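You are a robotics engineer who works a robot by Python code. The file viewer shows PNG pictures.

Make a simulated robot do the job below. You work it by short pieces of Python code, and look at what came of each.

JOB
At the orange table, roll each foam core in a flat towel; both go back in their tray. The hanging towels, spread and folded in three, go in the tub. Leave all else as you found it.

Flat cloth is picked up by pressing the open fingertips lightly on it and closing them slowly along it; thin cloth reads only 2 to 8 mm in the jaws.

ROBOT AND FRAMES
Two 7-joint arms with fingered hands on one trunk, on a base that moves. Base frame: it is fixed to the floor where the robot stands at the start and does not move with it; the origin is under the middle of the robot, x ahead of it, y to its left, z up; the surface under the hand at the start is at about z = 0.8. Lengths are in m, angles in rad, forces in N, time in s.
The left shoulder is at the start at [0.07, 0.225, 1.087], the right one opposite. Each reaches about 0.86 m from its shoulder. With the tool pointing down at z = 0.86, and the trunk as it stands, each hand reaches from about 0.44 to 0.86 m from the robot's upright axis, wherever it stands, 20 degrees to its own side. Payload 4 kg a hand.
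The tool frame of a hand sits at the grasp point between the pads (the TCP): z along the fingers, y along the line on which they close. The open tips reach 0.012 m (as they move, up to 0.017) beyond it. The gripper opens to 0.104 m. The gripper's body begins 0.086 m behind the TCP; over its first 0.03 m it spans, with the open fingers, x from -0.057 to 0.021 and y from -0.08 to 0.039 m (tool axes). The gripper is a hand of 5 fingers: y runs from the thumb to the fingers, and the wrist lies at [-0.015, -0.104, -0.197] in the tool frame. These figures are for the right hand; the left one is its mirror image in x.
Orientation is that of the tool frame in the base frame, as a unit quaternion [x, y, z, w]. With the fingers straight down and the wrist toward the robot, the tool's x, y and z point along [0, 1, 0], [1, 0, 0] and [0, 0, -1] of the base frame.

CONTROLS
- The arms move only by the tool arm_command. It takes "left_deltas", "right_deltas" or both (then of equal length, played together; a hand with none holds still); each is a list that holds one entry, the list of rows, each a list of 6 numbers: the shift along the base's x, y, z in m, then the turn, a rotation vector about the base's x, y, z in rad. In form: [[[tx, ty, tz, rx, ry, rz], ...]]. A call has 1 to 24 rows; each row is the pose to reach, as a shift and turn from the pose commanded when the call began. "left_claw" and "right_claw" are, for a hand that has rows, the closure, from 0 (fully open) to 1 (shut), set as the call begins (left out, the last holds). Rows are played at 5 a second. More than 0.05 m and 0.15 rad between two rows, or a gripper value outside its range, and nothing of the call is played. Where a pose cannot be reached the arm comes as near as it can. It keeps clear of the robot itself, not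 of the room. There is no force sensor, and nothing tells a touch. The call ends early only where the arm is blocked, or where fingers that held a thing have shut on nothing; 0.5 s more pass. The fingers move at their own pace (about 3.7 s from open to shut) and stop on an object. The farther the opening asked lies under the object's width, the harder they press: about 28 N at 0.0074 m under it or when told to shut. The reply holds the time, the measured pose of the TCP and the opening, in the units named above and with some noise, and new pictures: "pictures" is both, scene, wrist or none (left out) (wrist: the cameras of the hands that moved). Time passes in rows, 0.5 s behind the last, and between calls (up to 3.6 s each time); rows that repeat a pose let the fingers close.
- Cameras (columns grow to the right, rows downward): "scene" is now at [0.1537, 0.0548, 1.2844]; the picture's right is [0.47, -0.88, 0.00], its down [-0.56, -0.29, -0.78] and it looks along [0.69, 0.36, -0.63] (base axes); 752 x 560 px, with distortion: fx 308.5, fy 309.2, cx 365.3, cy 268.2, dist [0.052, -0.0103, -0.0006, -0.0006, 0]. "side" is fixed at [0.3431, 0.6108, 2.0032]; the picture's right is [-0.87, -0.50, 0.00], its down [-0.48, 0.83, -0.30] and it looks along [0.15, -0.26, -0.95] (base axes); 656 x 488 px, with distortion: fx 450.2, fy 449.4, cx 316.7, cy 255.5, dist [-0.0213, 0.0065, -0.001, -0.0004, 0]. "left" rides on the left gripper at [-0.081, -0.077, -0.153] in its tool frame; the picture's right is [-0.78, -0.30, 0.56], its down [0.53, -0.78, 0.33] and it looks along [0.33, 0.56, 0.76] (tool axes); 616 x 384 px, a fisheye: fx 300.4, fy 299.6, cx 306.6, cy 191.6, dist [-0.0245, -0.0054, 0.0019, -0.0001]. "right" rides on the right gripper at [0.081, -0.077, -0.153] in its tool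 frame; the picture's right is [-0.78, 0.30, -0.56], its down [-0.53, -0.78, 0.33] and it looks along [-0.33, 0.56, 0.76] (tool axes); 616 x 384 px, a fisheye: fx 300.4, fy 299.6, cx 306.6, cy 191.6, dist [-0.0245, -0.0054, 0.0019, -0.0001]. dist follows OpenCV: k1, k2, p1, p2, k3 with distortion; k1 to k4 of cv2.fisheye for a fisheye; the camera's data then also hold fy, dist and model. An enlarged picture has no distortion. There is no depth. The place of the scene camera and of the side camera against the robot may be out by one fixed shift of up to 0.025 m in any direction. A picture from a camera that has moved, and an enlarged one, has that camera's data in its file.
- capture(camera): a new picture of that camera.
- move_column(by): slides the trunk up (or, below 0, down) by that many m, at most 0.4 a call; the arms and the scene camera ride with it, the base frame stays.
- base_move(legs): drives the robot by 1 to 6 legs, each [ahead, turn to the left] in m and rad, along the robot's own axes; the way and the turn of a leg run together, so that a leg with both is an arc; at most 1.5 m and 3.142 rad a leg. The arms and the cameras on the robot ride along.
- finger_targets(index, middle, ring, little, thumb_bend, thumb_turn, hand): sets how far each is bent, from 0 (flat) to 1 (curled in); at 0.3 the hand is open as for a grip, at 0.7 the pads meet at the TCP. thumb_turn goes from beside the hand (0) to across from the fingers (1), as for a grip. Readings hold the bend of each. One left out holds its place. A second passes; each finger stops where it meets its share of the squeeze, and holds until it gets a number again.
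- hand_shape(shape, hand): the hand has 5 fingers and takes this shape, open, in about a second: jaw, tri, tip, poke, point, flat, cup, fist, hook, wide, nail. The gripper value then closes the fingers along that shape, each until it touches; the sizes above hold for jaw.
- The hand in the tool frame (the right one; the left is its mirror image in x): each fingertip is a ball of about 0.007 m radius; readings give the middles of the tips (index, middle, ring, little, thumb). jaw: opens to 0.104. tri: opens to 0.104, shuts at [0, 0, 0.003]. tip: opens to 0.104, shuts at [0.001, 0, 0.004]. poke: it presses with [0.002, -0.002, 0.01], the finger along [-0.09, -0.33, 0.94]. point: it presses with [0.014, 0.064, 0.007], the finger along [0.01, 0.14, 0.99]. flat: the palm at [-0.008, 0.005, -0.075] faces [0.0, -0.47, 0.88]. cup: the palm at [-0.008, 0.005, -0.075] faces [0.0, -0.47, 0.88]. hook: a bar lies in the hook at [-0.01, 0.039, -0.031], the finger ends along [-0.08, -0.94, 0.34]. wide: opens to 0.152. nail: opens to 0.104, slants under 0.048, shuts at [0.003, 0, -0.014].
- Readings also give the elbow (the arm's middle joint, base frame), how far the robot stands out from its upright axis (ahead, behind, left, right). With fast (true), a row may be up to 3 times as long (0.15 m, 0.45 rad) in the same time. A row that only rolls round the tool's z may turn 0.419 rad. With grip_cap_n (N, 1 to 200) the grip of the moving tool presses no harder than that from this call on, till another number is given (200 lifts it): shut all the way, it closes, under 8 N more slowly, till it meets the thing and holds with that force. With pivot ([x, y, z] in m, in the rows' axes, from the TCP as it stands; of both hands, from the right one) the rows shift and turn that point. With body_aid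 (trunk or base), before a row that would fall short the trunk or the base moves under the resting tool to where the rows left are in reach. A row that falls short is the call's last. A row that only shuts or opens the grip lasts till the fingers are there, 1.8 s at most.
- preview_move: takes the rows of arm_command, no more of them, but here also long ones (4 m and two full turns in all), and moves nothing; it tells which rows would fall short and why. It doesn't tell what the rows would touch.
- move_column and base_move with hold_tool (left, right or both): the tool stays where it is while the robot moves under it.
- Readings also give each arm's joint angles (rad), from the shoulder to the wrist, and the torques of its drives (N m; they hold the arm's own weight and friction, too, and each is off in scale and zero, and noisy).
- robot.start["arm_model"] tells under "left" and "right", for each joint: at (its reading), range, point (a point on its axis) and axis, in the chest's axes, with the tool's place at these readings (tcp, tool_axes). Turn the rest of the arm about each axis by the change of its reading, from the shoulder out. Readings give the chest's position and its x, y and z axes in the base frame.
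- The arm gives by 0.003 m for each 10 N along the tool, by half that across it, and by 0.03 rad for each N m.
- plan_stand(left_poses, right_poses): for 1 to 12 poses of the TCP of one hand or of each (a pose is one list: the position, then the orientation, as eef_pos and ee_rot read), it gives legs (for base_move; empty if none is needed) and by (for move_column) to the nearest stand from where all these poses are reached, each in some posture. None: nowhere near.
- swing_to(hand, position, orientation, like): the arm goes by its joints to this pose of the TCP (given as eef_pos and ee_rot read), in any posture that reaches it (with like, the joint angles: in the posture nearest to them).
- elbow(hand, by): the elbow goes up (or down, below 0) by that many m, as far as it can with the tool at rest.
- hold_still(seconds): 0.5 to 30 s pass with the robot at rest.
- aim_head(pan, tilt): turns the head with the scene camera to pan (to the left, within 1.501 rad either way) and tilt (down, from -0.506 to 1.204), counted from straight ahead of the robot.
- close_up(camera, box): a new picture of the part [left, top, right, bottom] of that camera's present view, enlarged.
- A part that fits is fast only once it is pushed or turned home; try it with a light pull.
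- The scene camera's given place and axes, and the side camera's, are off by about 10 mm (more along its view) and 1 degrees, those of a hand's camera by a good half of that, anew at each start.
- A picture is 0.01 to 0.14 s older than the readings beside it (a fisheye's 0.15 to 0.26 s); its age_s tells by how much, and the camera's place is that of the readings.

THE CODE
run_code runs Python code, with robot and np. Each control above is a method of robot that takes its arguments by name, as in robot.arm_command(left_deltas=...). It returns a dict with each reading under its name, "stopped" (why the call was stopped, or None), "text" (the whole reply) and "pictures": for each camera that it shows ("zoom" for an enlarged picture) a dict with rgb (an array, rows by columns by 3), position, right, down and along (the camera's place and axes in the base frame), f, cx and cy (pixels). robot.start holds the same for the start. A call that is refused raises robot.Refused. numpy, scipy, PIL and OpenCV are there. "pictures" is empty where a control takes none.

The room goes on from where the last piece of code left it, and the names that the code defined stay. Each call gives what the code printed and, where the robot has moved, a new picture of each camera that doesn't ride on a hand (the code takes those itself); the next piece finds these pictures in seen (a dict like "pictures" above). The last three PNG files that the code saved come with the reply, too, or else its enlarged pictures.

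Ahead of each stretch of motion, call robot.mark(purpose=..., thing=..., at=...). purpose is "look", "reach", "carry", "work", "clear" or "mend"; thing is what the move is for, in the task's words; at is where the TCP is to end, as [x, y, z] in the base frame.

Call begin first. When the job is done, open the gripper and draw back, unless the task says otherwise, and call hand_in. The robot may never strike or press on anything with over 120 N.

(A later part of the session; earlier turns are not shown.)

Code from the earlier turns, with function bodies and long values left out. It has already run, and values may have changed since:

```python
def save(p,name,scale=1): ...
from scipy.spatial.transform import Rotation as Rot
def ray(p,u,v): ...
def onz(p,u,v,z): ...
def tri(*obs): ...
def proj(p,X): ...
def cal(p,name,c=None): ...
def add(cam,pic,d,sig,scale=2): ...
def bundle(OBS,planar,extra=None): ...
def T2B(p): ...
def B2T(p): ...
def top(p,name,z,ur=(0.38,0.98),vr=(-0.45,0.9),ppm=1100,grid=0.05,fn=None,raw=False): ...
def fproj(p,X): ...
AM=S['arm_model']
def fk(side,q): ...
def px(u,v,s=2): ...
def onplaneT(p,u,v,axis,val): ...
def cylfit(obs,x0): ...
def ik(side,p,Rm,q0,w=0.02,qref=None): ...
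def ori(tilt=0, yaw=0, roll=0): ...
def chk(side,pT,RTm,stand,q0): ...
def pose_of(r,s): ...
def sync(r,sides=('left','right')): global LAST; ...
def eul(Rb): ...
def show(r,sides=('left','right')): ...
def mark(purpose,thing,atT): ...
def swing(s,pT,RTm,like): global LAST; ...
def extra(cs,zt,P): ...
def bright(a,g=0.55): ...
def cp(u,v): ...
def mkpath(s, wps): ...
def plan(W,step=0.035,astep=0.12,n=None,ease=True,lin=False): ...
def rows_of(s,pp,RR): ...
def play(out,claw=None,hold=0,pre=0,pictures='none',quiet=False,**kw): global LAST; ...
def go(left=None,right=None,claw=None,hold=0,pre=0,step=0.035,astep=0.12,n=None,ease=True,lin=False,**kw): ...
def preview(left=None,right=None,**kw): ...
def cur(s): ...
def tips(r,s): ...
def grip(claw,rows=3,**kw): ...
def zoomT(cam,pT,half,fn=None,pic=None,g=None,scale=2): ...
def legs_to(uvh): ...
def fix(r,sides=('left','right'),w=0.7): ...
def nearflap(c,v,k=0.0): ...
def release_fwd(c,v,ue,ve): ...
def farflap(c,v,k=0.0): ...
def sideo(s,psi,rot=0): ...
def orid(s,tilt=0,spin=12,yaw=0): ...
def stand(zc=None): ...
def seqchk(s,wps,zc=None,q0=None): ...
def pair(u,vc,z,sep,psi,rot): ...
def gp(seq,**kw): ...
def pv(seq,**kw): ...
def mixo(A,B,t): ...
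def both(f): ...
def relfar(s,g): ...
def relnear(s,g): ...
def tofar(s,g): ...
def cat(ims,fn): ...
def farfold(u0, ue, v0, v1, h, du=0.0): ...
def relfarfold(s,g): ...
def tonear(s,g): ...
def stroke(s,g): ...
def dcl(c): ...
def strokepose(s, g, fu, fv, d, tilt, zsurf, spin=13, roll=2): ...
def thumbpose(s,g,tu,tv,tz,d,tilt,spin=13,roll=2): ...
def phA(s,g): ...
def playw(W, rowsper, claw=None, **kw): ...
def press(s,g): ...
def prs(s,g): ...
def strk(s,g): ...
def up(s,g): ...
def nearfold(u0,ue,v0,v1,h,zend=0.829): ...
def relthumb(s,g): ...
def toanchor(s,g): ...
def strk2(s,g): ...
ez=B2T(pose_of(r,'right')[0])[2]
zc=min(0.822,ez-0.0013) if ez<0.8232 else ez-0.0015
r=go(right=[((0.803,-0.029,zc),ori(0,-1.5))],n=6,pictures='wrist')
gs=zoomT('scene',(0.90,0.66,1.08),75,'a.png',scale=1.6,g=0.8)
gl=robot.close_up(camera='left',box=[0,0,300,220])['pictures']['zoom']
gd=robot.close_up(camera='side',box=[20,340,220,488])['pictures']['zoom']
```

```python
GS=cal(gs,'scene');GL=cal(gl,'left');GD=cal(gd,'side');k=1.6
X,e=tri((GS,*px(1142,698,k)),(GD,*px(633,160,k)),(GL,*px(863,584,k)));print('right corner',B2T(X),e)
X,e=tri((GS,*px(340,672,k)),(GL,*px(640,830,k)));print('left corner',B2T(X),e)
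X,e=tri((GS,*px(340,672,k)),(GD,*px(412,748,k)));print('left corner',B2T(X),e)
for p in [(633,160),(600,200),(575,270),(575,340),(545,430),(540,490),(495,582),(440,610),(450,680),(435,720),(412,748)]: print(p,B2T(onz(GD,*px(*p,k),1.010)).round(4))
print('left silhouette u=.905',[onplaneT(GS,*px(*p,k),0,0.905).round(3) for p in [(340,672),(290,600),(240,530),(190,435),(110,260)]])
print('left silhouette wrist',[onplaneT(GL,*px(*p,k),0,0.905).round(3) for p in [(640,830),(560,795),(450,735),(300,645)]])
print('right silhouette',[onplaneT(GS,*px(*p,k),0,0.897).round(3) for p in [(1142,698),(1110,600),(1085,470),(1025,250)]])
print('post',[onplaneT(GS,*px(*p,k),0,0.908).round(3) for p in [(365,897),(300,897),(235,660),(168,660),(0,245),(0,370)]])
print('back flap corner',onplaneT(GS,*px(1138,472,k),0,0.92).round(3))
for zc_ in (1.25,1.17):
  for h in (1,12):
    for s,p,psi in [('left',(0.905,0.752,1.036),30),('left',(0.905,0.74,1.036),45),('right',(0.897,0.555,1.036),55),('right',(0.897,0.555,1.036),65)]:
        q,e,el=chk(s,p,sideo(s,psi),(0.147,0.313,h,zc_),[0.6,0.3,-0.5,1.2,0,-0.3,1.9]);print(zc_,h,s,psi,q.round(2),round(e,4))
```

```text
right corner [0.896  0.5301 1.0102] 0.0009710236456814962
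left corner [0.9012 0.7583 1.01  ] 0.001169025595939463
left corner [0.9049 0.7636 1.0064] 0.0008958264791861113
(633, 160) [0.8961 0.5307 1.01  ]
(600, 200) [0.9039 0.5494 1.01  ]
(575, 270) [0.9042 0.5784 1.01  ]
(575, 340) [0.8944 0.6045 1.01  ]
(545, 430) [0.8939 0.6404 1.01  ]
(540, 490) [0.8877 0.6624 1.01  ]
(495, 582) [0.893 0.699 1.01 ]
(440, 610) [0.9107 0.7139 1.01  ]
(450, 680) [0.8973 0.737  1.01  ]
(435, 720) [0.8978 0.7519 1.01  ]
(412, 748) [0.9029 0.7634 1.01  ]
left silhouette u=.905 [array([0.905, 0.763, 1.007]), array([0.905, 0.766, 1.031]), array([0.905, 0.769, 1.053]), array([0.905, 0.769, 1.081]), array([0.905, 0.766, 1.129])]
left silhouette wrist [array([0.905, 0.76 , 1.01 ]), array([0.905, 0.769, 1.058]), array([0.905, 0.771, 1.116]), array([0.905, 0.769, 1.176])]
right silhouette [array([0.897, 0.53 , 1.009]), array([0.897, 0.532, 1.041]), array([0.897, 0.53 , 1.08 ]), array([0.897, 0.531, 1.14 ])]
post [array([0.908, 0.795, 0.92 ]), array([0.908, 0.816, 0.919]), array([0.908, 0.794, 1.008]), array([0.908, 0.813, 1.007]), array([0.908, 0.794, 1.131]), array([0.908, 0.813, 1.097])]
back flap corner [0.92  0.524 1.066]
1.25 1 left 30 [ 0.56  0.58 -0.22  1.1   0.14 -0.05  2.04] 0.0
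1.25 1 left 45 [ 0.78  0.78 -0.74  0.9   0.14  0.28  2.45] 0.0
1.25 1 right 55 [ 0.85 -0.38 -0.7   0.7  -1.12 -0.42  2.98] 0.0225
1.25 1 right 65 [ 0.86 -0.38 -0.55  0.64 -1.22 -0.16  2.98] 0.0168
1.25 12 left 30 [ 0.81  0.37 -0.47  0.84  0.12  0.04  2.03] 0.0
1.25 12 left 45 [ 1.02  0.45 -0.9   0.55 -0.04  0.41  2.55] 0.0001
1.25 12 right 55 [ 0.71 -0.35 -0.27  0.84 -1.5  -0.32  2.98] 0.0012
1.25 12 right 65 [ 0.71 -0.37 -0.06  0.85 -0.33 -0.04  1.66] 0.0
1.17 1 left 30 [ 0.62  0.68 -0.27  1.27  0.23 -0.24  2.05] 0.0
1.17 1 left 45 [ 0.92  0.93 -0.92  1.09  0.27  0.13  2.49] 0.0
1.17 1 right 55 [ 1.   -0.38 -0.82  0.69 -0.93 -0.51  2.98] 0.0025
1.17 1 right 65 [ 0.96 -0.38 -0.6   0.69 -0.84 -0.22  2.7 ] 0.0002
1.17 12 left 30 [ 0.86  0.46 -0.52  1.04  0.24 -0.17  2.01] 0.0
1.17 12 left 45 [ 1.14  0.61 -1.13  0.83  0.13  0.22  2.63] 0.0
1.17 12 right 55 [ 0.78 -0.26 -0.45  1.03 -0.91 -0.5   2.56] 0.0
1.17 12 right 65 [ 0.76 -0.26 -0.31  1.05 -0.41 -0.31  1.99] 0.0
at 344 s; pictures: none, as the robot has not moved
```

```python
def endo(yaw,lean=0,pitch=0):
    # hand down, turned by yaw; lean: wrist toward the robot; pitch: wrist toward -v
    return (Rot.from_euler('x',pitch,degrees=True)*Rot.from_euler('y',-lean,degrees=True)).as_matrix()@ori(0,yaw)
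def tst(s,wps,st,q0):
    q=np.array(q0,float);u,v,h,z_=st;Rh=Rot.from_euler('z',h,degrees=True).as_matrix()
    for p,R_ in wps:
        q,e,el=ik(s,Rh.T@(np.array(p)-[u,v,z_]),Rh.T@R_,q,w=0.02,qref=0.7*q+0.3*np.array([0.6,0.7,-0.9,2.0,0.0,-0.8,1.0]))
        print('   ',s,np.round(p,3),q.round(2),round(e,4),'elbow',(Rh@el+[u,v,z_]).round(2))
q0=[0.7,0.4,-1.0,1.6,0.3,-1.1,0.8]
for st in [(0.147,0.313,1,1.25),(0.147,0.313,1,1.18)]:
  for lean in (0,15):
    print(st,lean,'left end yaw+90');tst('right',[((0.70,0.45,0.82),endo(90,lean)),((0.75,0.2,1.11),endo(90,lean)),((0.80,-0.26,1.08),endo(90,lean)),((0.80,-0.06,0.84),endo(90,lean))],st,q0)
    print(st,lean,'right end yaw-90');tst('right',[((0.70,0.26,0.82),endo(-90,lean)),((0.76,0.05,1.11),endo(-90,lean)),((0.80,-0.04,1.07),endo(-90,lean)),((0.80,-0.24,0.84),endo(-90,lean))],st,q0)
```

```text
(0.147, 0.313, 1, 1.25) 0 left end yaw+90
    right [0.7  0.45 0.82] [ 0.85 -0.14 -0.84  0.82  1.05 -1.14 -1.  ] 0.0001 elbow [0.47 0.15 1.05]
    right [0.75 0.2  1.11] [ 1.18  0.34 -0.55  1.22  1.39 -1.8  -0.88] 0.0 elbow [ 0.52 -0.01  1.15]
    right [ 0.8  -0.26  1.08] [ 1.57  0.71 -0.58  0.13  1.13 -1.85 -2.07] 0.0703 elbow [ 0.48 -0.11  1.27]
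    right [ 0.8  -0.06  0.84] [ 1.16  0.43 -0.49  0.13  1.24 -1.5  -2.03] 0.025 elbow [ 0.51 -0.03  1.15]
(0.147, 0.313, 1, 1.25) 0 right end yaw-90
    right [0.7  0.26 0.82] [ 0.67 -0.27 -0.54  0.95 -0.43 -1.99  2.03] 0.0 elbow [0.43 0.19 1.01]
    right [0.76 0.05 1.11] [ 1.08 -0.36  0.32  1.31 -1.3  -1.99  0.94] 0.0 elbow [0.5  0.2  1.12]
    right [ 0.8  -0.04  1.07] [ 1.07 -0.03  0.17  1.11 -0.9  -1.95  1.08] 0.0 elbow [0.52 0.1  1.11]
    right [ 0.8  -0.24  0.84] [ 1.13  0.37  0.    0.15 -0.5  -1.14  1.44] 0.0016 elbow [ 0.51 -0.03  1.14]
(0.147, 0.313, 1, 1.25) 15 left end yaw+90
    right [0.7  0.45 0.82] [ 0.84  0.03 -1.14  1.12  0.99 -0.89 -0.79] 0.0001 elbow [0.47 0.1  1.04]
    right [0.75 0.2  1.11] [ 1.16  0.53 -0.71  1.5   1.44 -1.52 -0.88] 0.0 elbow [ 0.5  -0.06  1.15]
    right [ 0.8  -0.26  1.08] [ 1.56  0.75 -0.65  0.13  1.32 -1.74 -2.21] 0.0429 elbow [ 0.47 -0.12  1.26]
    right [ 0.8  -0.06  0.84] [ 1.01  0.51 -0.42  0.37  1.33 -1.41 -2.1 ] 0.0001 elbow [ 0.48 -0.06  1.11]
(0.147, 0.313, 1, 1.25) 15 right end yaw-90
    right [0.7  0.26 0.82] [ 0.58 -0.13 -0.77  1.19 -0.35 -1.96  2.27] 0.0 elbow [0.41 0.15 0.99]
    right [0.76 0.05 1.11] [ 0.91 -0.27  0.11  1.57 -1.06 -1.99  1.09] 0.0 elbow [0.48 0.18 1.07]
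    right [ 0.8  -0.04  1.07] [ 0.91  0.02  0.08  1.41 -0.73 -1.9   1.21] 0.0 elbow [0.49 0.09 1.06]
    right [ 0.8  -0.24  0.84] [ 0.73  0.4   0.08  0.82 -0.34 -1.21  1.45] 0.0 elbow [ 0.44 -0.04  1.04]
(0.147, 0.313, 1, 1.18) 0 left end yaw+90
    right [0.7  0.45 0.82] [ 0.91 -0.08 -0.87  1.01  1.08 -1.26 -0.83] 0.0001 elbow [0.49 0.14 0.99]
    right [0.75 0.2  1.11] [ 1.33  0.32 -0.54  1.15  1.42 -1.88 -0.82] 0.0 elbow [0.53 0.   1.12]
    right [ 0.8  -0.26  1.08] [ 1.71  0.71 -0.81  0.13  1.31 -1.92 -2.01] 0.0755 elbow [ 0.48 -0.11  1.23]
    right [ 0.8  -0.06  0.84] [ 1.28  0.45 -0.61  0.13  1.32 -1.61 -1.96] 0.0131 elbow [ 0.52 -0.04  1.11]
(0.147, 0.313, 1, 1.18) 0 right end yaw-90
    right [0.7  0.26 0.82] [ 0.63 -0.38 -0.29  1.11 -0.78 -1.99  1.77] 0.0211 elbow [0.41 0.22 0.94]
    right [0.76 0.05 1.11] [ 1.26 -0.38  0.42  1.23 -1.42 -1.99  0.86] 0.0072 elbow [0.52 0.21 1.1 ]
    right [ 0.8  -0.04  1.07] [ 1.22 -0.07  0.24  1.07 -1.03 -1.99  0.98] 0.0 elbow [0.54 0.11 1.09]
    right [ 0.8  -0.24  0.84] [ 1.01  0.36  0.15  0.59 -0.55 -1.42  1.23] 0.0 elbow [ 0.49 -0.02  1.03]
(0.147, 0.313, 1, 1.18) 15 left end yaw+90
    right [0.7  0.45 0.82] [ 0.92  0.07 -1.11  1.28  0.99 -1.03 -0.67] 0.0 elbow [0.49 0.09 0.99]
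    right [0.75 0.2  1.11] [ 1.29  0.48 -0.67  1.44  1.46 -1.65 -0.83] 0.0 elbow [ 0.51 -0.05  1.11]
    right [ 0.8  -0.26  1.08] [ 1.69  0.74 -0.52  0.13  1.14 -1.83 -2.15] 0.0472 elbow [ 0.47 -0.12  1.23]
    right [ 0.8  -0.06  0.84] [ 0.96  0.58 -0.34  0.69  1.29 -1.55 -1.88] 0.0 elbow [ 0.46 -0.08  1.04]
(0.147, 0.313, 1, 1.18) 15 right end yaw-90
    right [0.7  0.26 0.82] [ 0.5  -0.33 -0.46  1.34 -0.79 -1.99  1.92] 0.0 elbow [0.38 0.21 0.92]
    right [0.76 0.05 1.11] [ 1.1  -0.35  0.22  1.52 -1.22 -1.99  0.96] 0.0 elbow [0.51 0.2  1.05]
    right [ 0.8  -0.04  1.07] [ 1.06 -0.03  0.14  1.38 -0.85 -1.95  1.08] 0.0 elbow [0.52 0.1  1.04]
    right [ 0.8  -0.24  0.84] [ 0.76  0.37  0.19  1.   -0.4  -1.37  1.3 ] 0.0 elbow [ 0.45 -0.03  0.97]
at 344 s; pictures: none, as the robot has not moved
```

```python
def best(s,p,R_,st,seeds=None):
    u,v,h,z_=st;Rh=Rot.from_euler('z',h,degrees=True).as_matrix();rg=np.array(AM[s]['range']).copy();rg[3,0]=0.2
    pp=Rh.T@(np.array(p)-[u,v,z_]);RR=Rh.T@R_;b=(-9,None)
    for q3 in (-1.4,-1.0,-0.6,-0.2):
        q0=np.array([0.7,0.5,q3,1.4,0.2,-1.1,1.0]);q,e,el=ik(s,pp,RR,q0,w=0.03)
        m=min((q-rg[:,0]).min(),(rg[:,1]-q).min())-e*30
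        if m>b[0]: b=(m,q)
    return b
for st,vcen in [((0.147,0.313,1,1.25),0.355),((0.147,0.313,-8,1.25),0.355),((0.147,0.17,0,1.25),0.29)]:
    print(st)
    for yaw,lean,pitch in [(-90,20,0),(-75,20,0),(-60,20,0),(-75,20,10),(-60,20,10),(-45,15,0)]:
        R_=endo(yaw,lean,pitch)
        print('  right end',yaw,lean,pitch,[round(best('right',p,R_,st)[0],2) for p in [(0.69,vcen-0.095,0.82),(0.75,0.10,1.10),(0.80,-0.03,1.07),(0.80,-0.24,0.84)]])
    for yaw,lean,pitch in [(90,20,0),(75,20,0),(60,20,0),(75,25,-10)]:
        R_=endo(yaw,lean,pitch)
        print('  left end',yaw,lean,pitch,[round(best('right',p,R_,st)[0],2) for p in [(0.69,vcen+0.095,0.82),(0.75,0.10,1.10),(0.80,-0.26,1.07),(0.80,-0.06,0.84)]])
```

```text
(0.147, 0.313, 1, 1.25)
  right end -90 20 0 [np.float64(0.13), np.float64(0.02), np.float64(0.02), np.float64(0.71)]
  right end -75 20 0 [np.float64(0.22), np.float64(0.02), np.float64(0.1), np.float64(0.82)]
  right end -60 20 0 [np.float64(0.33), np.float64(0.02), np.float64(0.26), np.float64(0.88)]
  right end -75 20 10 [np.float64(0.28), np.float64(0.02), np.float64(0.15), np.float64(0.76)]
  right end -60 20 10 [np.float64(0.36), np.float64(0.02), np.float64(0.33), np.float64(0.82)]
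  right end -45 15 0 [np.float64(0.41), np.float64(0.02), np.float64(0.4), np.float64(0.86)]
  left end 90 20 0 [np.float64(0.52), np.float64(0.51), np.float64(-1.1), np.float64(0.39)]
  left end 75 20 0 [np.float64(0.55), np.float64(0.7), np.float64(-0.72), np.float64(0.59)]
  left end 60 20 0 [np.float64(0.55), np.float64(0.73), np.float64(-0.26), np.float64(0.76)]
  left end 75 25 -10 [np.float64(0.48), np.float64(0.73), np.float64(-0.01), np.float64(0.83)]
(0.147, 0.313, -8, 1.25)
  right end -90 20 0 [np.float64(0.14), np.float64(0.02), np.float64(0.08), np.float64(0.44)]
  right end -75 20 0 [np.float64(0.21), np.float64(0.02), np.float64(0.18), np.float64(0.6)]
  right end -60 20 0 [np.float64(0.3), np.float64(0.02), np.float64(0.31), np.float64(0.69)]
  right end -75 20 10 [np.float64(0.28), np.float64(0.02), np.float64(0.21), np.float64(0.54)]
  right end -60 20 10 [np.float64(0.37), np.float64(0.02), np.float64(0.36), np.float64(0.62)]
  right end -45 15 0 [np.float64(0.38), np.float64(0.07), np.float64(0.44), np.float64(0.67)]
  left end 90 20 0 [np.float64(0.29), np.float64(0.48), np.float64(-1.52), np.float64(-0.24)]
  left end 75 20 0 [np.float64(0.34), np.float64(0.66), np.float64(-1.14), np.float64(0.26)]
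  left end 60 20 0 [np.float64(0.35), np.float64(0.84), np.float64(-0.68), np.float64(0.53)]
  left end 75 25 -10 [np.float64(0.27), np.float64(0.7), np.float64(-0.52), np.float64(0.61)]
(0.147, 0.17, 0, 1.25)
  right end -90 20 0 [np.float64(0.09), np.float64(-1.19), np.float64(0.02), np.float64(0.57)]
  right end -75 20 0 [np.float64(0.14), np.float64(0.02), np.float64(0.02), np.float64(0.7)]
  right end -60 20 0 [np.float64(0.22), np.float64(0.02), np.float64(0.09), np.float64(0.83)]
  right end -75 20 10 [np.float64(0.21), np.float64(0.02), np.float64(0.02), np.float64(0.75)]
  right end -60 20 10 [np.float64(0.3), np.float64(0.02), np.float64(0.1), np.float64(0.93)]
  right end -45 15 0 [np.float64(0.29), np.float64(0.02), np.float64(0.16), np.float64(0.97)]
  left end 90 20 0 [np.float64(0.24), np.float64(0.62), np.float64(0.29), np.float64(0.78)]
  left end 75 20 0 [np.float64(0.28), np.float64(0.79), np.float64(0.45), np.float64(0.91)]
  left end 60 20 0 [np.float64(0.29), np.float64(0.73), np.float64(0.63), np.float64(1.04)]
  left end 75 25 -10 [np.float64(0.2), np.float64(0.75), np.float64(0.58), np.float64(1.05)]
at 344 s; pictures: none, as the robot has not moved
```

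```python
def yawT(p,R_,deg,c):
    Q=Rot.from_euler('z',deg,degrees=True).as_matrix();c=np.array([c[0],c[1],0]);return Q@(np.array(p)-c)+c,Q@R_
c0=stand();YW=17.0
zg=1.036
aR=((0.80,0.515,zg),sideo('right',35));aL=((0.72,0.735,zg+0.005),sideo('left',35))
bR=yawT(*aR,-YW,c0);bL=yawT(*aL,-YW,c0);print(bR[0],bL[0])
pR,RR_=cur('right');pL,RL=cur('left')
Wr=[(pR+[0,-0.002,0.05],RR_),((0.785,0.07,0.955),mixo(RR_,bR[1],0.35)),bR]
Wl=[(pL+[0.005,-0.003,0.008],mixo(RL,bL[1],0.08)),(pL+(bL[0]-pL)*0.4,mixo(RL,bL[1],0.45)),bL]
r=preview(left=Wl,right=Wr)
tst('right',[aR,((0.893,0.533,zg),sideo('right',42)),((0.902,0.555,zg),sideo('right',50)),((0.785,0.53,1.075),sideo('right',50,12))],(c0[0],c0[1],c0[2]+YW,1.25),[0.5,0.1,-0.4,1.4,-0.3,-0.3,2.2])
tst('left',[aL,((0.845,0.755,zg),sideo('left',42)),((0.85,0.73,zg),sideo('left',50))],(c0[0],c0[1],c0[2]+YW,1.25),[0.5,0.1,-0.4,1.4,-0.3,-0.3,2.2])
```

```text
[0.831  0.3153 1.036 ] [0.8188 0.549  1.041 ]
every row is in reach
left fingertips at the last pose, as now bent (base frame): [[0.653, 0.774, 1.047], [0.653, 0.774, 1.03], [0.65, 0.777, 1.013], [0.642, 0.786, 0.998], [0.62, 0.73, 1.041]]
right fingertips at the last pose, as now bent (base frame): [[0.74, 0.499, 1.042], [0.741, 0.497, 1.025], [0.734, 0.5, 1.008], [0.725, 0.492, 0.994], [0.686, 0.576, 1.034]]
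    right [0.8   0.515 1.036] [ 0.51 -0.11 -0.74  1.35 -1.2  -1.13  2.9 ] 0.0 elbow [0.43 0.22 0.97]
    right [0.893 0.533 1.036] [ 0.67 -0.19 -0.49  1.01 -1.29 -0.75  2.98] 0.0001 elbow [0.46 0.25 1.01]
    right [0.902 0.555 1.036] [ 0.7  -0.19 -0.43  0.95 -1.3  -0.56  2.98] 0.0001 elbow [0.47 0.26 1.02]
    right [0.785 0.53  1.075] [ 0.45 -0.14 -0.56  1.64 -0.72 -1.    2.36] 0.0 elbow [0.42 0.22 0.96]
    left [0.72  0.735 1.041] [ 0.35  0.64 -0.41  1.62  0.15 -0.14  2.13] 0.0 elbow [0.19 0.76 1.  ]
    left [0.845 0.755 1.036] [ 0.93  0.53 -0.97  0.88  0.22  0.24  2.35] 0.0001 elbow [0.33 0.77 1.08]
    left [0.85  0.73  1.036] [ 1.04  0.5  -1.18  0.75  0.22  0.42  2.47] 0.0 elbow [0.35 0.76 1.11]
at 344 s; pictures: scene, side
```

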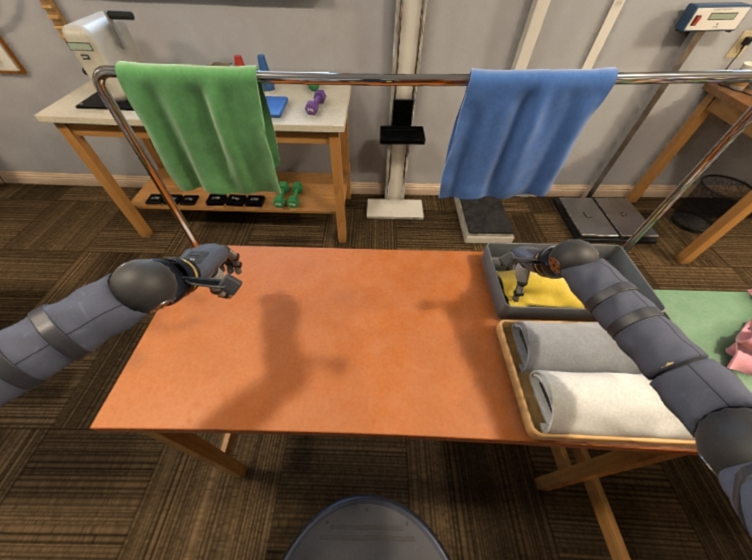

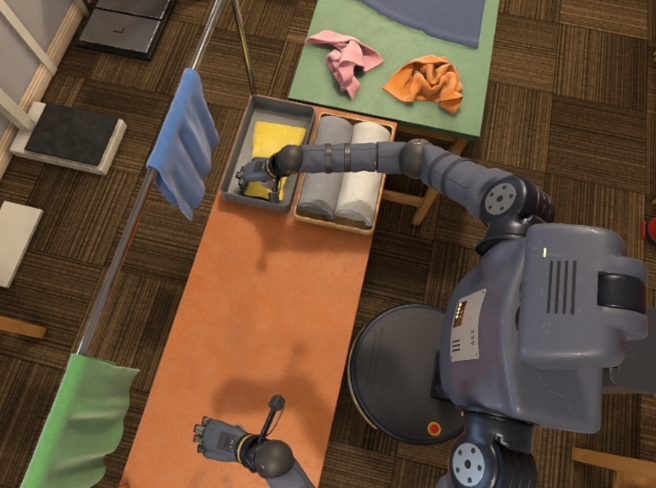

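```python
mark('reach','green hanging towel, right bottom corner',(0.902,0.555,zg))
r=go(left=Wl,right=Wr,claw={'left':0.62,'right':0.62},step=0.042,astep=0.14)
zd=zoomT('side',(0.81,-0.15,0.83),65);top(zd,'side',0.815,ur=(0.67,0.94),vr=(-0.36,0.06),ppm=2200,grid=0.02,fn='t.png')
zs_=zoomT('scene',(0.81,-0.15,0.83),80,'c.png',scale=1.3)
r=robot.base_move(legs=[[0.0,float(np.radians(YW))]]);sync(r);print(r['stopped'],stand());show(r)
WR2=[((0.862,0.527,zg),sideo('right',40)),((0.893,0.533,zg),sideo('right',46)),((0.902,0.555,zg),sideo('right',52)),((0.785,0.53,1.075),sideo('right',50,12))]
r=preview(right=WR2)
```

```text
STOPPED stopped in row 6 (right hand): the held thing left the tool; the commanded pose is now the measured one
time_s: 345.7
left_eef_pos: [0.5388, 0.7729, 0.962]
left_ee_rot: [0.507, 0.812, -0.02, 0.287]
left_opening: 0.0397
left_shape: jaw
left_bend: [0.55, 0.55, 0.55, 0.54, 0.55, 1.0]
left_fingertips: [[-0.0059, 0.0262, 0.004], [0.0112, 0.0271, 0.0039], [0.028, 0.0264, 0.0002], [0.0426, 0.0302, -0.0117], [0.0003, -0.0281, 0.0021]]
left_joint angles: [0.422, 1.047, -0.63, 1.89, 0.593, -0.628, 1.169]
left_joint torques: [10.03, 8.55, 6.91, 3.68, -0.43, 0.8, -0.05]
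left_elbow: [0.056, 0.869, 1.0969]
right_eef_pos: [0.7514, 0.2456, 0.9342]
right_ee_rot: [0.683, 0.704, 0.184, -0.059]
right_opening: 0.0394
right_shape: jaw
right_bend: [0.55, 0.54, 0.55, 0.55, 0.55, 1.0]
right_fingertips: [[0.0056, 0.0266, 0.0046], [-0.0104, 0.027, 0.0035], [-0.0281, 0.0267, -0.0001], [-0.0423, 0.0312, -0.0117], [0.0001, -0.0265, 0.0023]]
right_joint angles: [0.459, 0.726, -0.421, 1.686, 0.52, -0.979, 0.853]
right_joint torques: [11.69, 7.7, 5.11, 5.32, -0.2, 0.83, -0.07]
right_elbow: [0.374, -0.02, 1.033]
left joints allow a turn about the tool's z of: [0.349, -2.443]
right joints allow a turn about the tool's z of: [1.571, -2.618]
trunk travel left (down, up): [-0.745, 0.195]
robot x, y, heading: [0.0578, 0.3393, 0.299]
stands out: [0.69, 0.27, 0.58, 0.52]
chest position: [0.0555, 0.3399, 1.2503]
chest axes: [[0.9554, 0.2954, -0.0003], [-0.2954, 0.9554, 0.0003], [0.0003, -0.0002, 1.0]]
head pan, tilt: [0.002, 0.85]
stopped in row 6 (right hand): the held thing left the tool; the commanded pose is now the measured one
None (np.float64(0.14745786524062565), np.float64(0.3120042916029802), np.float64(17.203916667306956), np.float64(1.2503))
t 347.4 stopped None chest [0.0549, 0.3407, 1.2503]
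  left T [0.6299 0.7461 0.9615] tilt/yaw/roll [ 17.2  21.6 -29.1] err [0. 0. 0.] open 0.0397 
    q [0.422, 1.047, -0.632, 1.888, 0.595, -0.628, 1.168] tq [10.75, 8.58, 6.86, 3.63, -0.3, 0.94, -0.03] elbowT [0.15 0.84 1.1 ]
  right T [0.8433 0.2189 0.9347] tilt/yaw/roll [11.   3.7 19.5] err [0. 0. 0.] open 0.0394 
    q [0.459, 0.726, -0.419, 1.688, 0.52, -0.979, 0.852] tq [12.41, 6.71, 4.9, 5.31, -0.38, 0.6, -0.01] elbowT [ 0.47 -0.05  1.03]
every row is in reach
right fingertips at the last pose, as now bent (base frame): [[0.634, 0.72, 1.076], [0.63, 0.719, 1.059], [0.626, 0.714, 1.043], [0.621, 0.701, 1.031], [0.583, 0.741, 1.079]]
at 347 s; pictures: scene, side, t.png, c.png
```

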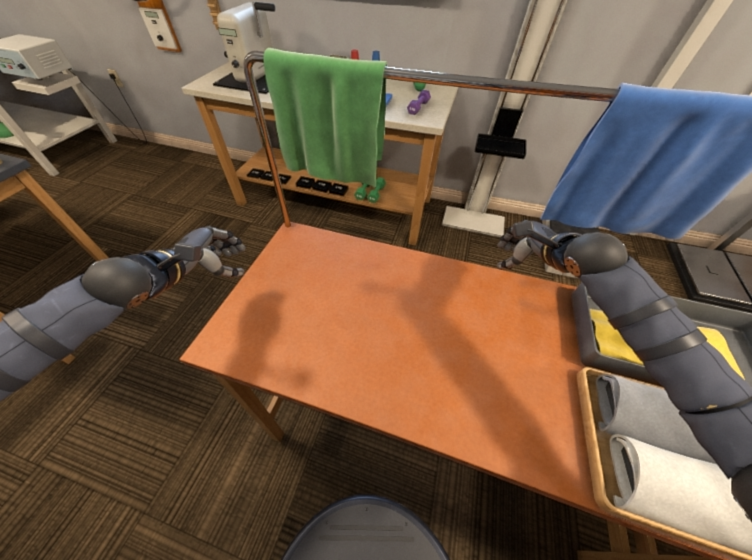

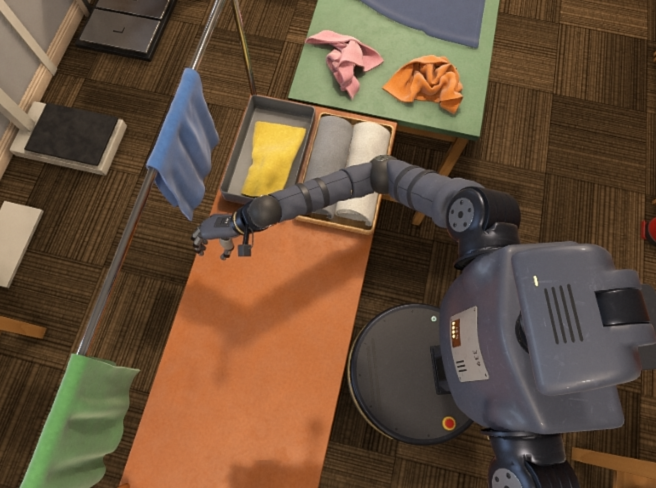

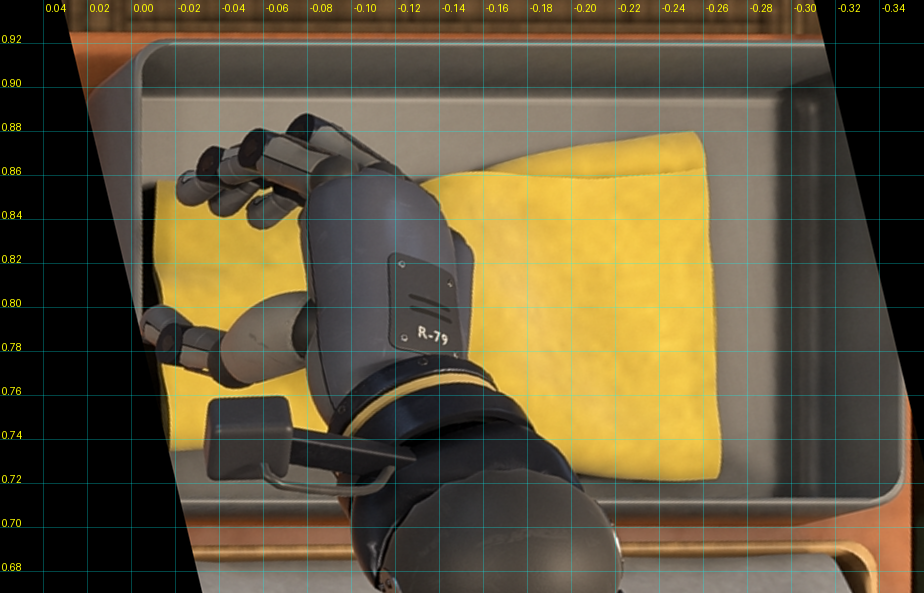

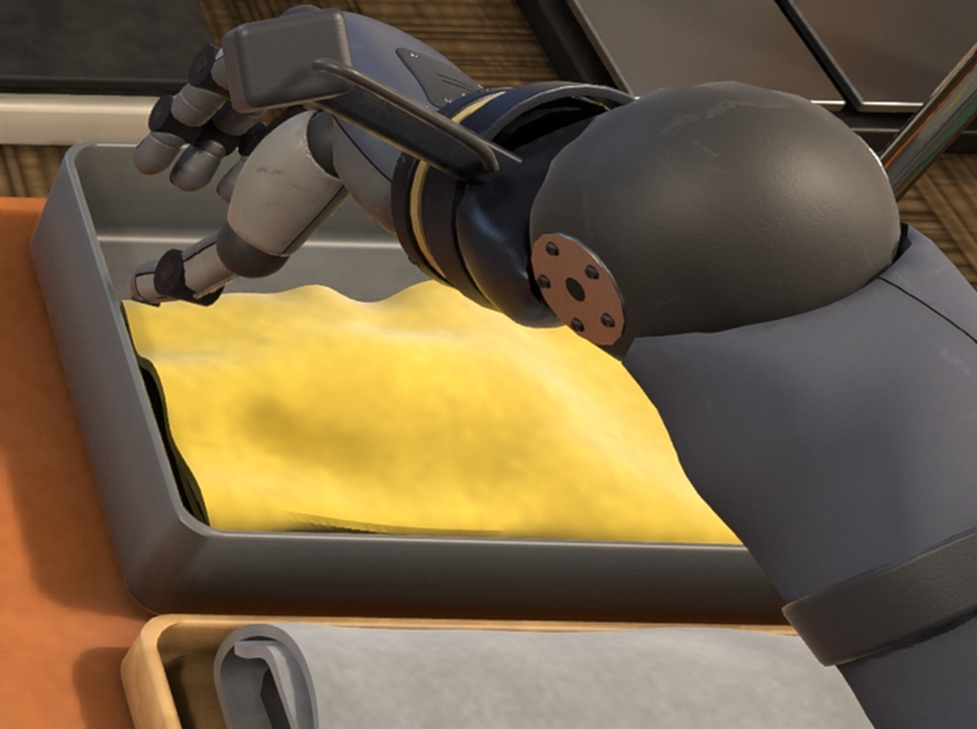

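```python
zd=zoomT('side',(0.80,-0.14,0.82),55);top(zd,'side',0.815,ur=(0.69,0.93),vr=(-0.33,0.04),ppm=3200,grid=0.02,fn='t.png')
save(bright(zd['rgb'],1.5),'a.png',1.8)
zs_=zoomT('scene',(0.81,-0.08,0.83),60,'c.png',scale=1.6,g=1.3)
```

```text
at 347 s; pictures: t.png, a.png, c.png
```

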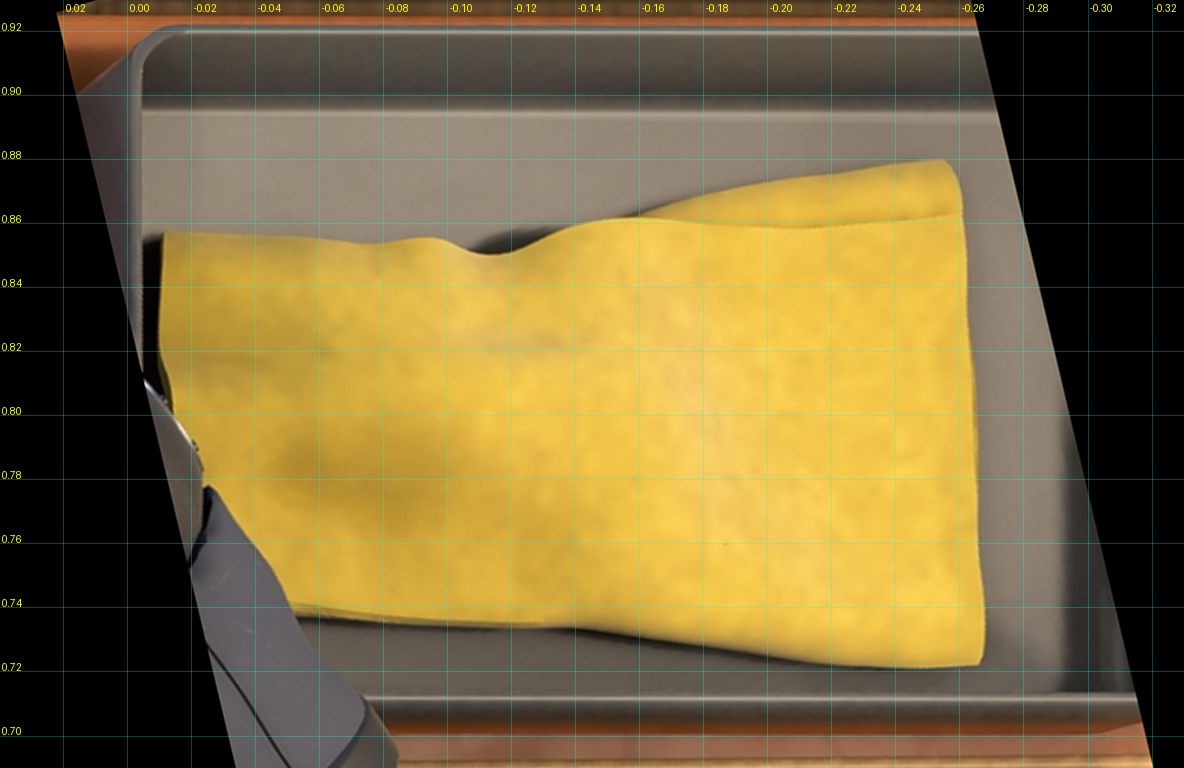

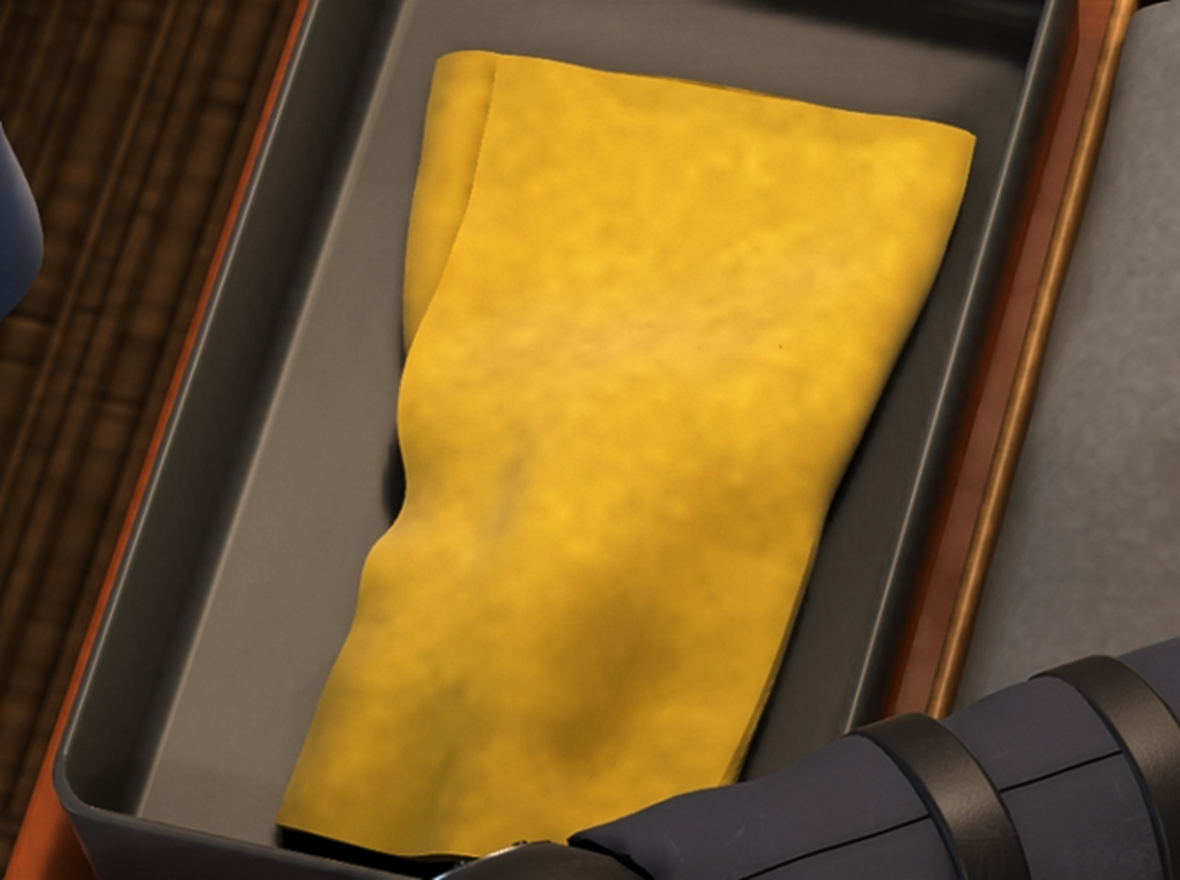

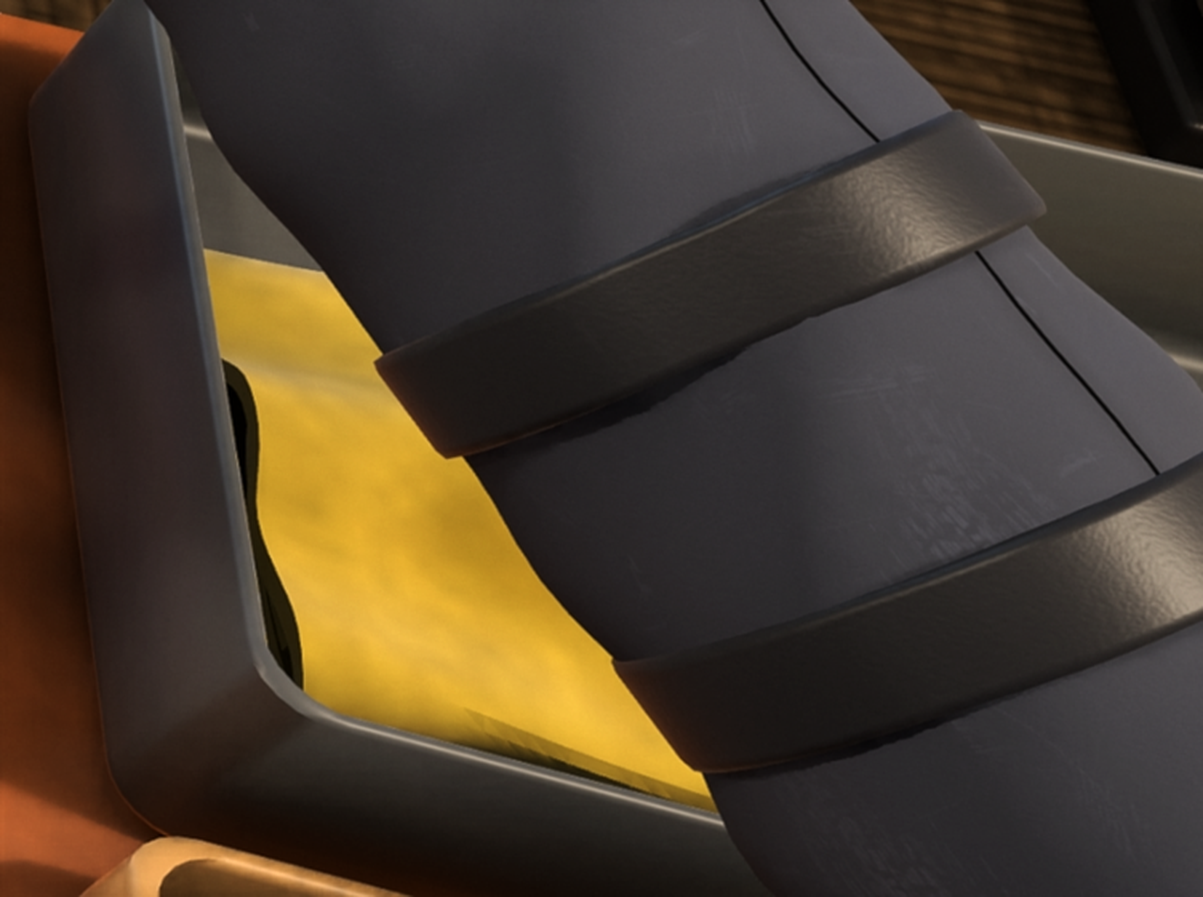

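```python
def endg(yaw,lean,pitch=0):
    # closing line level; lean about it (wrist toward tool +x); pitch>0 lowers the thumb
    return ori(0,yaw)@Rot.from_euler('y',-lean,degrees=True).as_matrix()@Rot.from_euler('x',-pitch,degrees=True).as_matrix()
RE=endg(86,8,0.8);print(RE.round(3))
for nm,t in [('index',(0.006,0.03,0.004)),('middle',(-0.011,0.03,0.004)),('thumb',(0,-0.03,0.003)),('wrist',(-0.015,-0.104,-0.197)),('cam',(0.081,-0.077,-0.153))]: print(nm,(RE@t).round(4))
pR,RR_=cur('right')
Wa=[((0.795,0.10,0.935),mixo(RR_,RE,0.45)),((0.786,-0.045,0.905),RE),((0.786,-0.058,0.86),RE),((0.786,-0.058,0.821),RE)]
Wb=[((0.79,-0.09,0.87),RE),((0.797,-0.175,0.985),RE)]
r=preview(right=Wa+Wb)
seqchk('right',Wa+Wb)
```

```text
[[-0.988  0.068  0.14 ]
 [ 0.069  0.998  0.004]
 [-0.139  0.014 -0.99 ]]
index [-0.0033  0.0304 -0.0044]
middle [ 0.0135  0.0292 -0.002 ]
thumb [-0.0016 -0.0299 -0.0034]
wrist [-0.0198 -0.1056  0.1957]
cam [-0.1066 -0.0719  0.1392]
every row is in reach
right fingertips at the last pose, as now bent (base frame): [[0.803, 0.078, 0.981], [0.82, 0.082, 0.983], [0.836, 0.085, 0.989], [0.847, 0.091, 1.003], [0.821, 0.026, 0.982]]
   right [0.795 0.1   0.935] [ 0.21  0.96 -0.11  1.62  1.34 -0.95 -0.35] 0.0 elbow [ 0.42 -0.12  1.07]
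   right [ 0.786 -0.045  0.905] [ 0.46  0.97 -0.09  1.05  1.55 -1.53 -1.62] 0.0 elbow [ 0.46 -0.11  1.09]
   right [ 0.786 -0.058  0.86 ] [ 0.47  0.91 -0.07  0.9   1.49 -1.51 -1.75] 0.0 elbow [ 0.46 -0.1   1.08]
   right [ 0.786 -0.058  0.821] [ 0.5   0.84 -0.07  0.78  1.44 -1.47 -1.85] 0.0 elbow [ 0.47 -0.08  1.07]
   right [ 0.79 -0.09  0.87] [ 0.56  0.91 -0.04  0.76  1.43 -1.58 -1.85] 0.0 elbow [ 0.48 -0.09  1.09]
   right [ 0.797 -0.175  0.985] [ 1.16  1.   -0.19  0.26  1.17 -1.8  -2.08] 0.0003 elbow [ 0.53 -0.1   1.2 ]
at 347 s; pictures: scene, side
```

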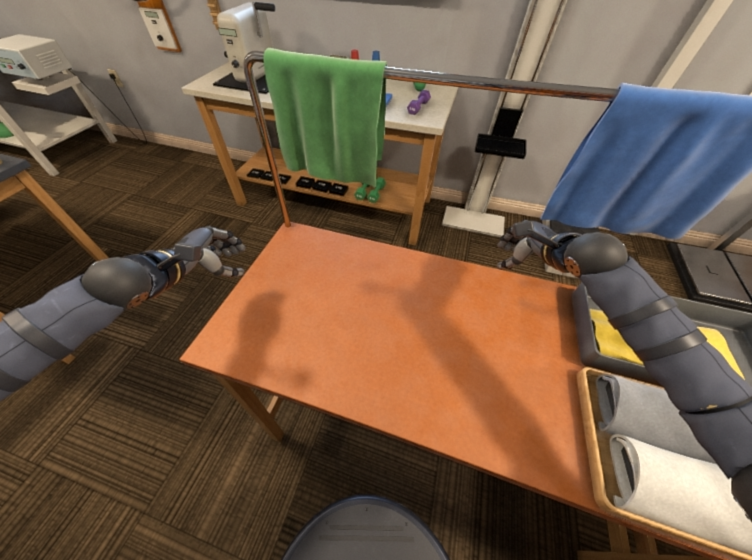

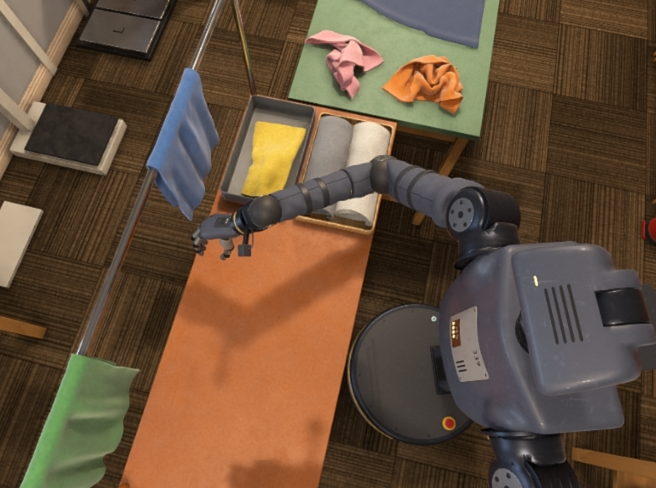

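```python
ue=0.794
Wa=[((0.795,0.10,0.935),mixo(RR_,RE,0.45)),((ue,-0.045,0.905),RE),((ue,-0.058,0.86),RE),((ue,-0.058,0.8215),RE)]
mark('mend','folded yellow towel, curled edge',(ue,-0.058,0.822))
r=go(right=Wa,claw={'right':0.57},step=0.035,astep=0.14,pictures='wrist')
print(tips(r,'right').round(4))
save(r['pictures']['right'],'b.png',1.5)
zd=zoomT('side',(0.80,-0.10,0.83),60,'a.png',scale=1.5)
```

```text
note: ["right joints allow a turn about the tool's z of: [0.873, -0.349]"]
rows 16
t 351.1 stopped None chest [0.0533, 0.3405, 1.2505]
  right T [ 0.7942 -0.058   0.8261] tilt/yaw/roll [ 0.7 86.1 -8.4] err [0.0002 0.     0.0046] open 0.0437 
    q [0.597, 0.944, -0.426, 0.723, 1.726, -1.358, -1.876] tq [7.01, 10.01, 1.03, 2.15, 0.03, 0.03, -0.09] elbowT [ 0.48 -0.1   1.1 ]
[[ 0.7911 -0.0288  0.8226]
 [ 0.8079 -0.0305  0.8242]
 [ 0.8239 -0.0302  0.8305]
 [ 0.8359 -0.0299  0.845 ]
 [ 0.7935 -0.0881  0.8229]]
at 351 s; pictures: scene, side, b.png, a.png
```

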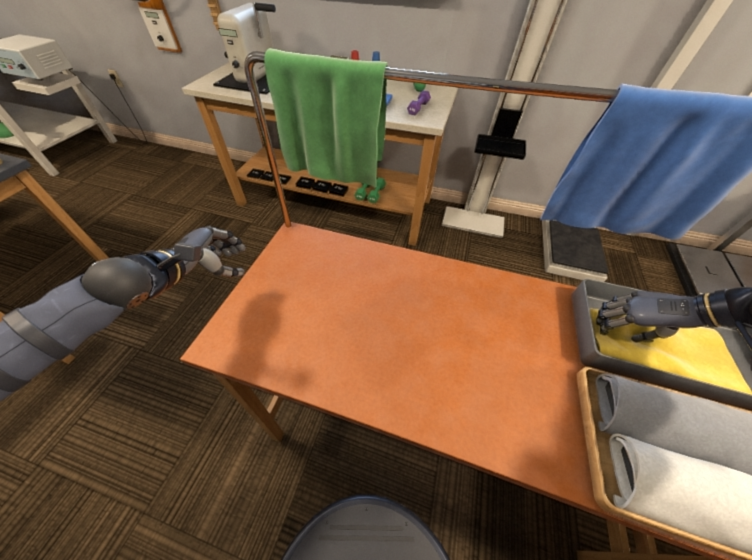

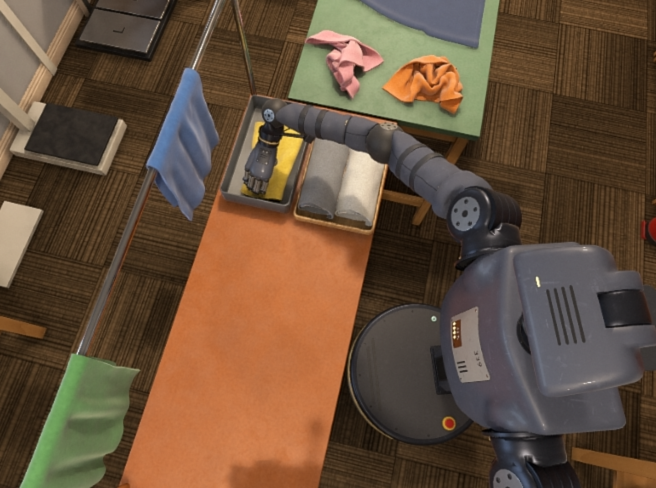

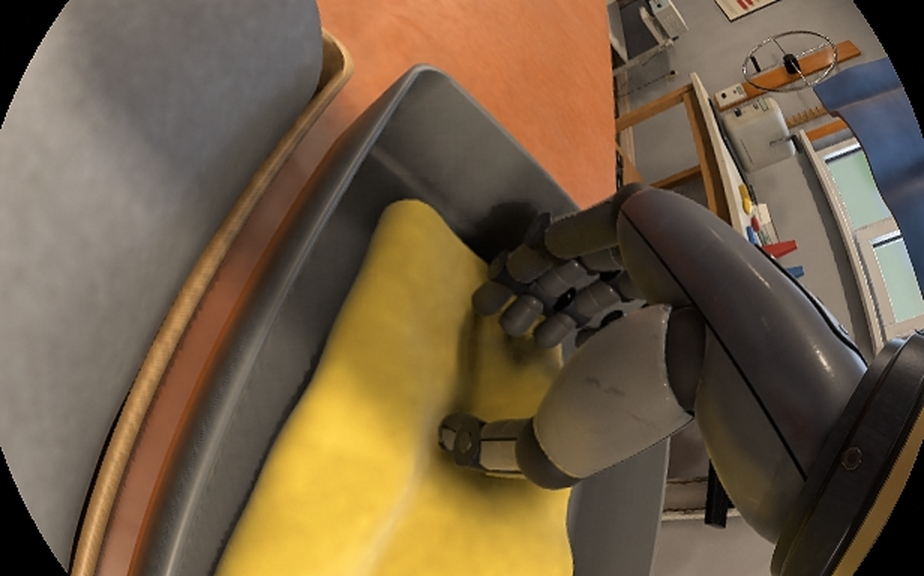

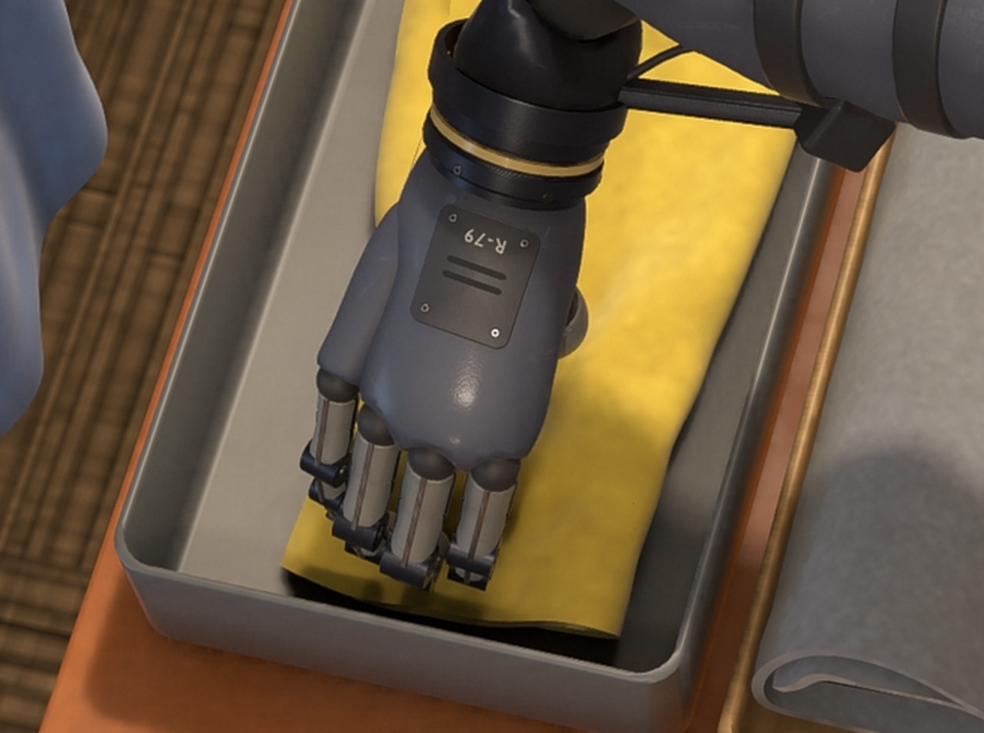

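```python
r=go(right=[((ue-0.001,-0.074,0.8225),RE)],claw={'right':1},n=8,hold=1,ease=False,lin=True,pictures='wrist',grip_cap_n=15)
print(tips(r,'right').round(4))
save(r['pictures']['right'],'a.png',1.2)
if not r['stopped']:
    r=go(right=[((ue,-0.095,0.88),RE),((ue+0.002,-0.175,0.985),RE)],step=0.025,pictures='wrist')
    save(robot.capture(camera='right')['pictures']['right'],'b.png',1.2)
    zd=zoomT('side',(0.80,-0.16,0.89),70,'c.png',scale=1.7)
```

```text
note: ["right joints allow a turn about the tool's z of: [1.047, -0.349]"]
rows 9
t 353.4 stopped None chest [0.0538, 0.3406, 1.2503]
  right T [ 0.7941 -0.0738  0.8271] tilt/yaw/roll [ 0.8 86.2 -8.5] err [0.0011 0.0002 0.0046] open 0.0074 
    q [0.628, 0.944, -0.424, 0.651, 1.721, -1.389, -1.93] tq [6.75, 9.77, 0.66, 1.27, -0.3, -0.27, 0.02] elbowT [ 0.49 -0.09  1.1 ]
[[ 0.7888 -0.0664  0.8223]
 [ 0.8063 -0.066   0.8243]
 [ 0.822  -0.0706  0.8306]
 [ 0.8348 -0.0725  0.8465]
 [ 0.7923 -0.0913  0.8241]]
note: ["right joints allow a turn about the tool's z of: [0.873, 0.0]"]
rows 10
t 355.8 stopped None chest [0.0553, 0.3403, 1.2508]
  right T [ 0.7962 -0.1748  0.9847] tilt/yaw/roll [ 1.  86.1 -8.2] err [ 0.0002  0.0002 -0.0003] open 0.0015 
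    q [1.166, 1.052, -0.543, 0.281, 1.524, -1.754, -2.063] tq [11.45, 6.68, 1.06, 4.22, 0.69, -0.37, -0.06] elbowT [ 0.52 -0.1   1.2 ]
at 356 s; pictures: scene, side, a.png, b.png, c.png
```

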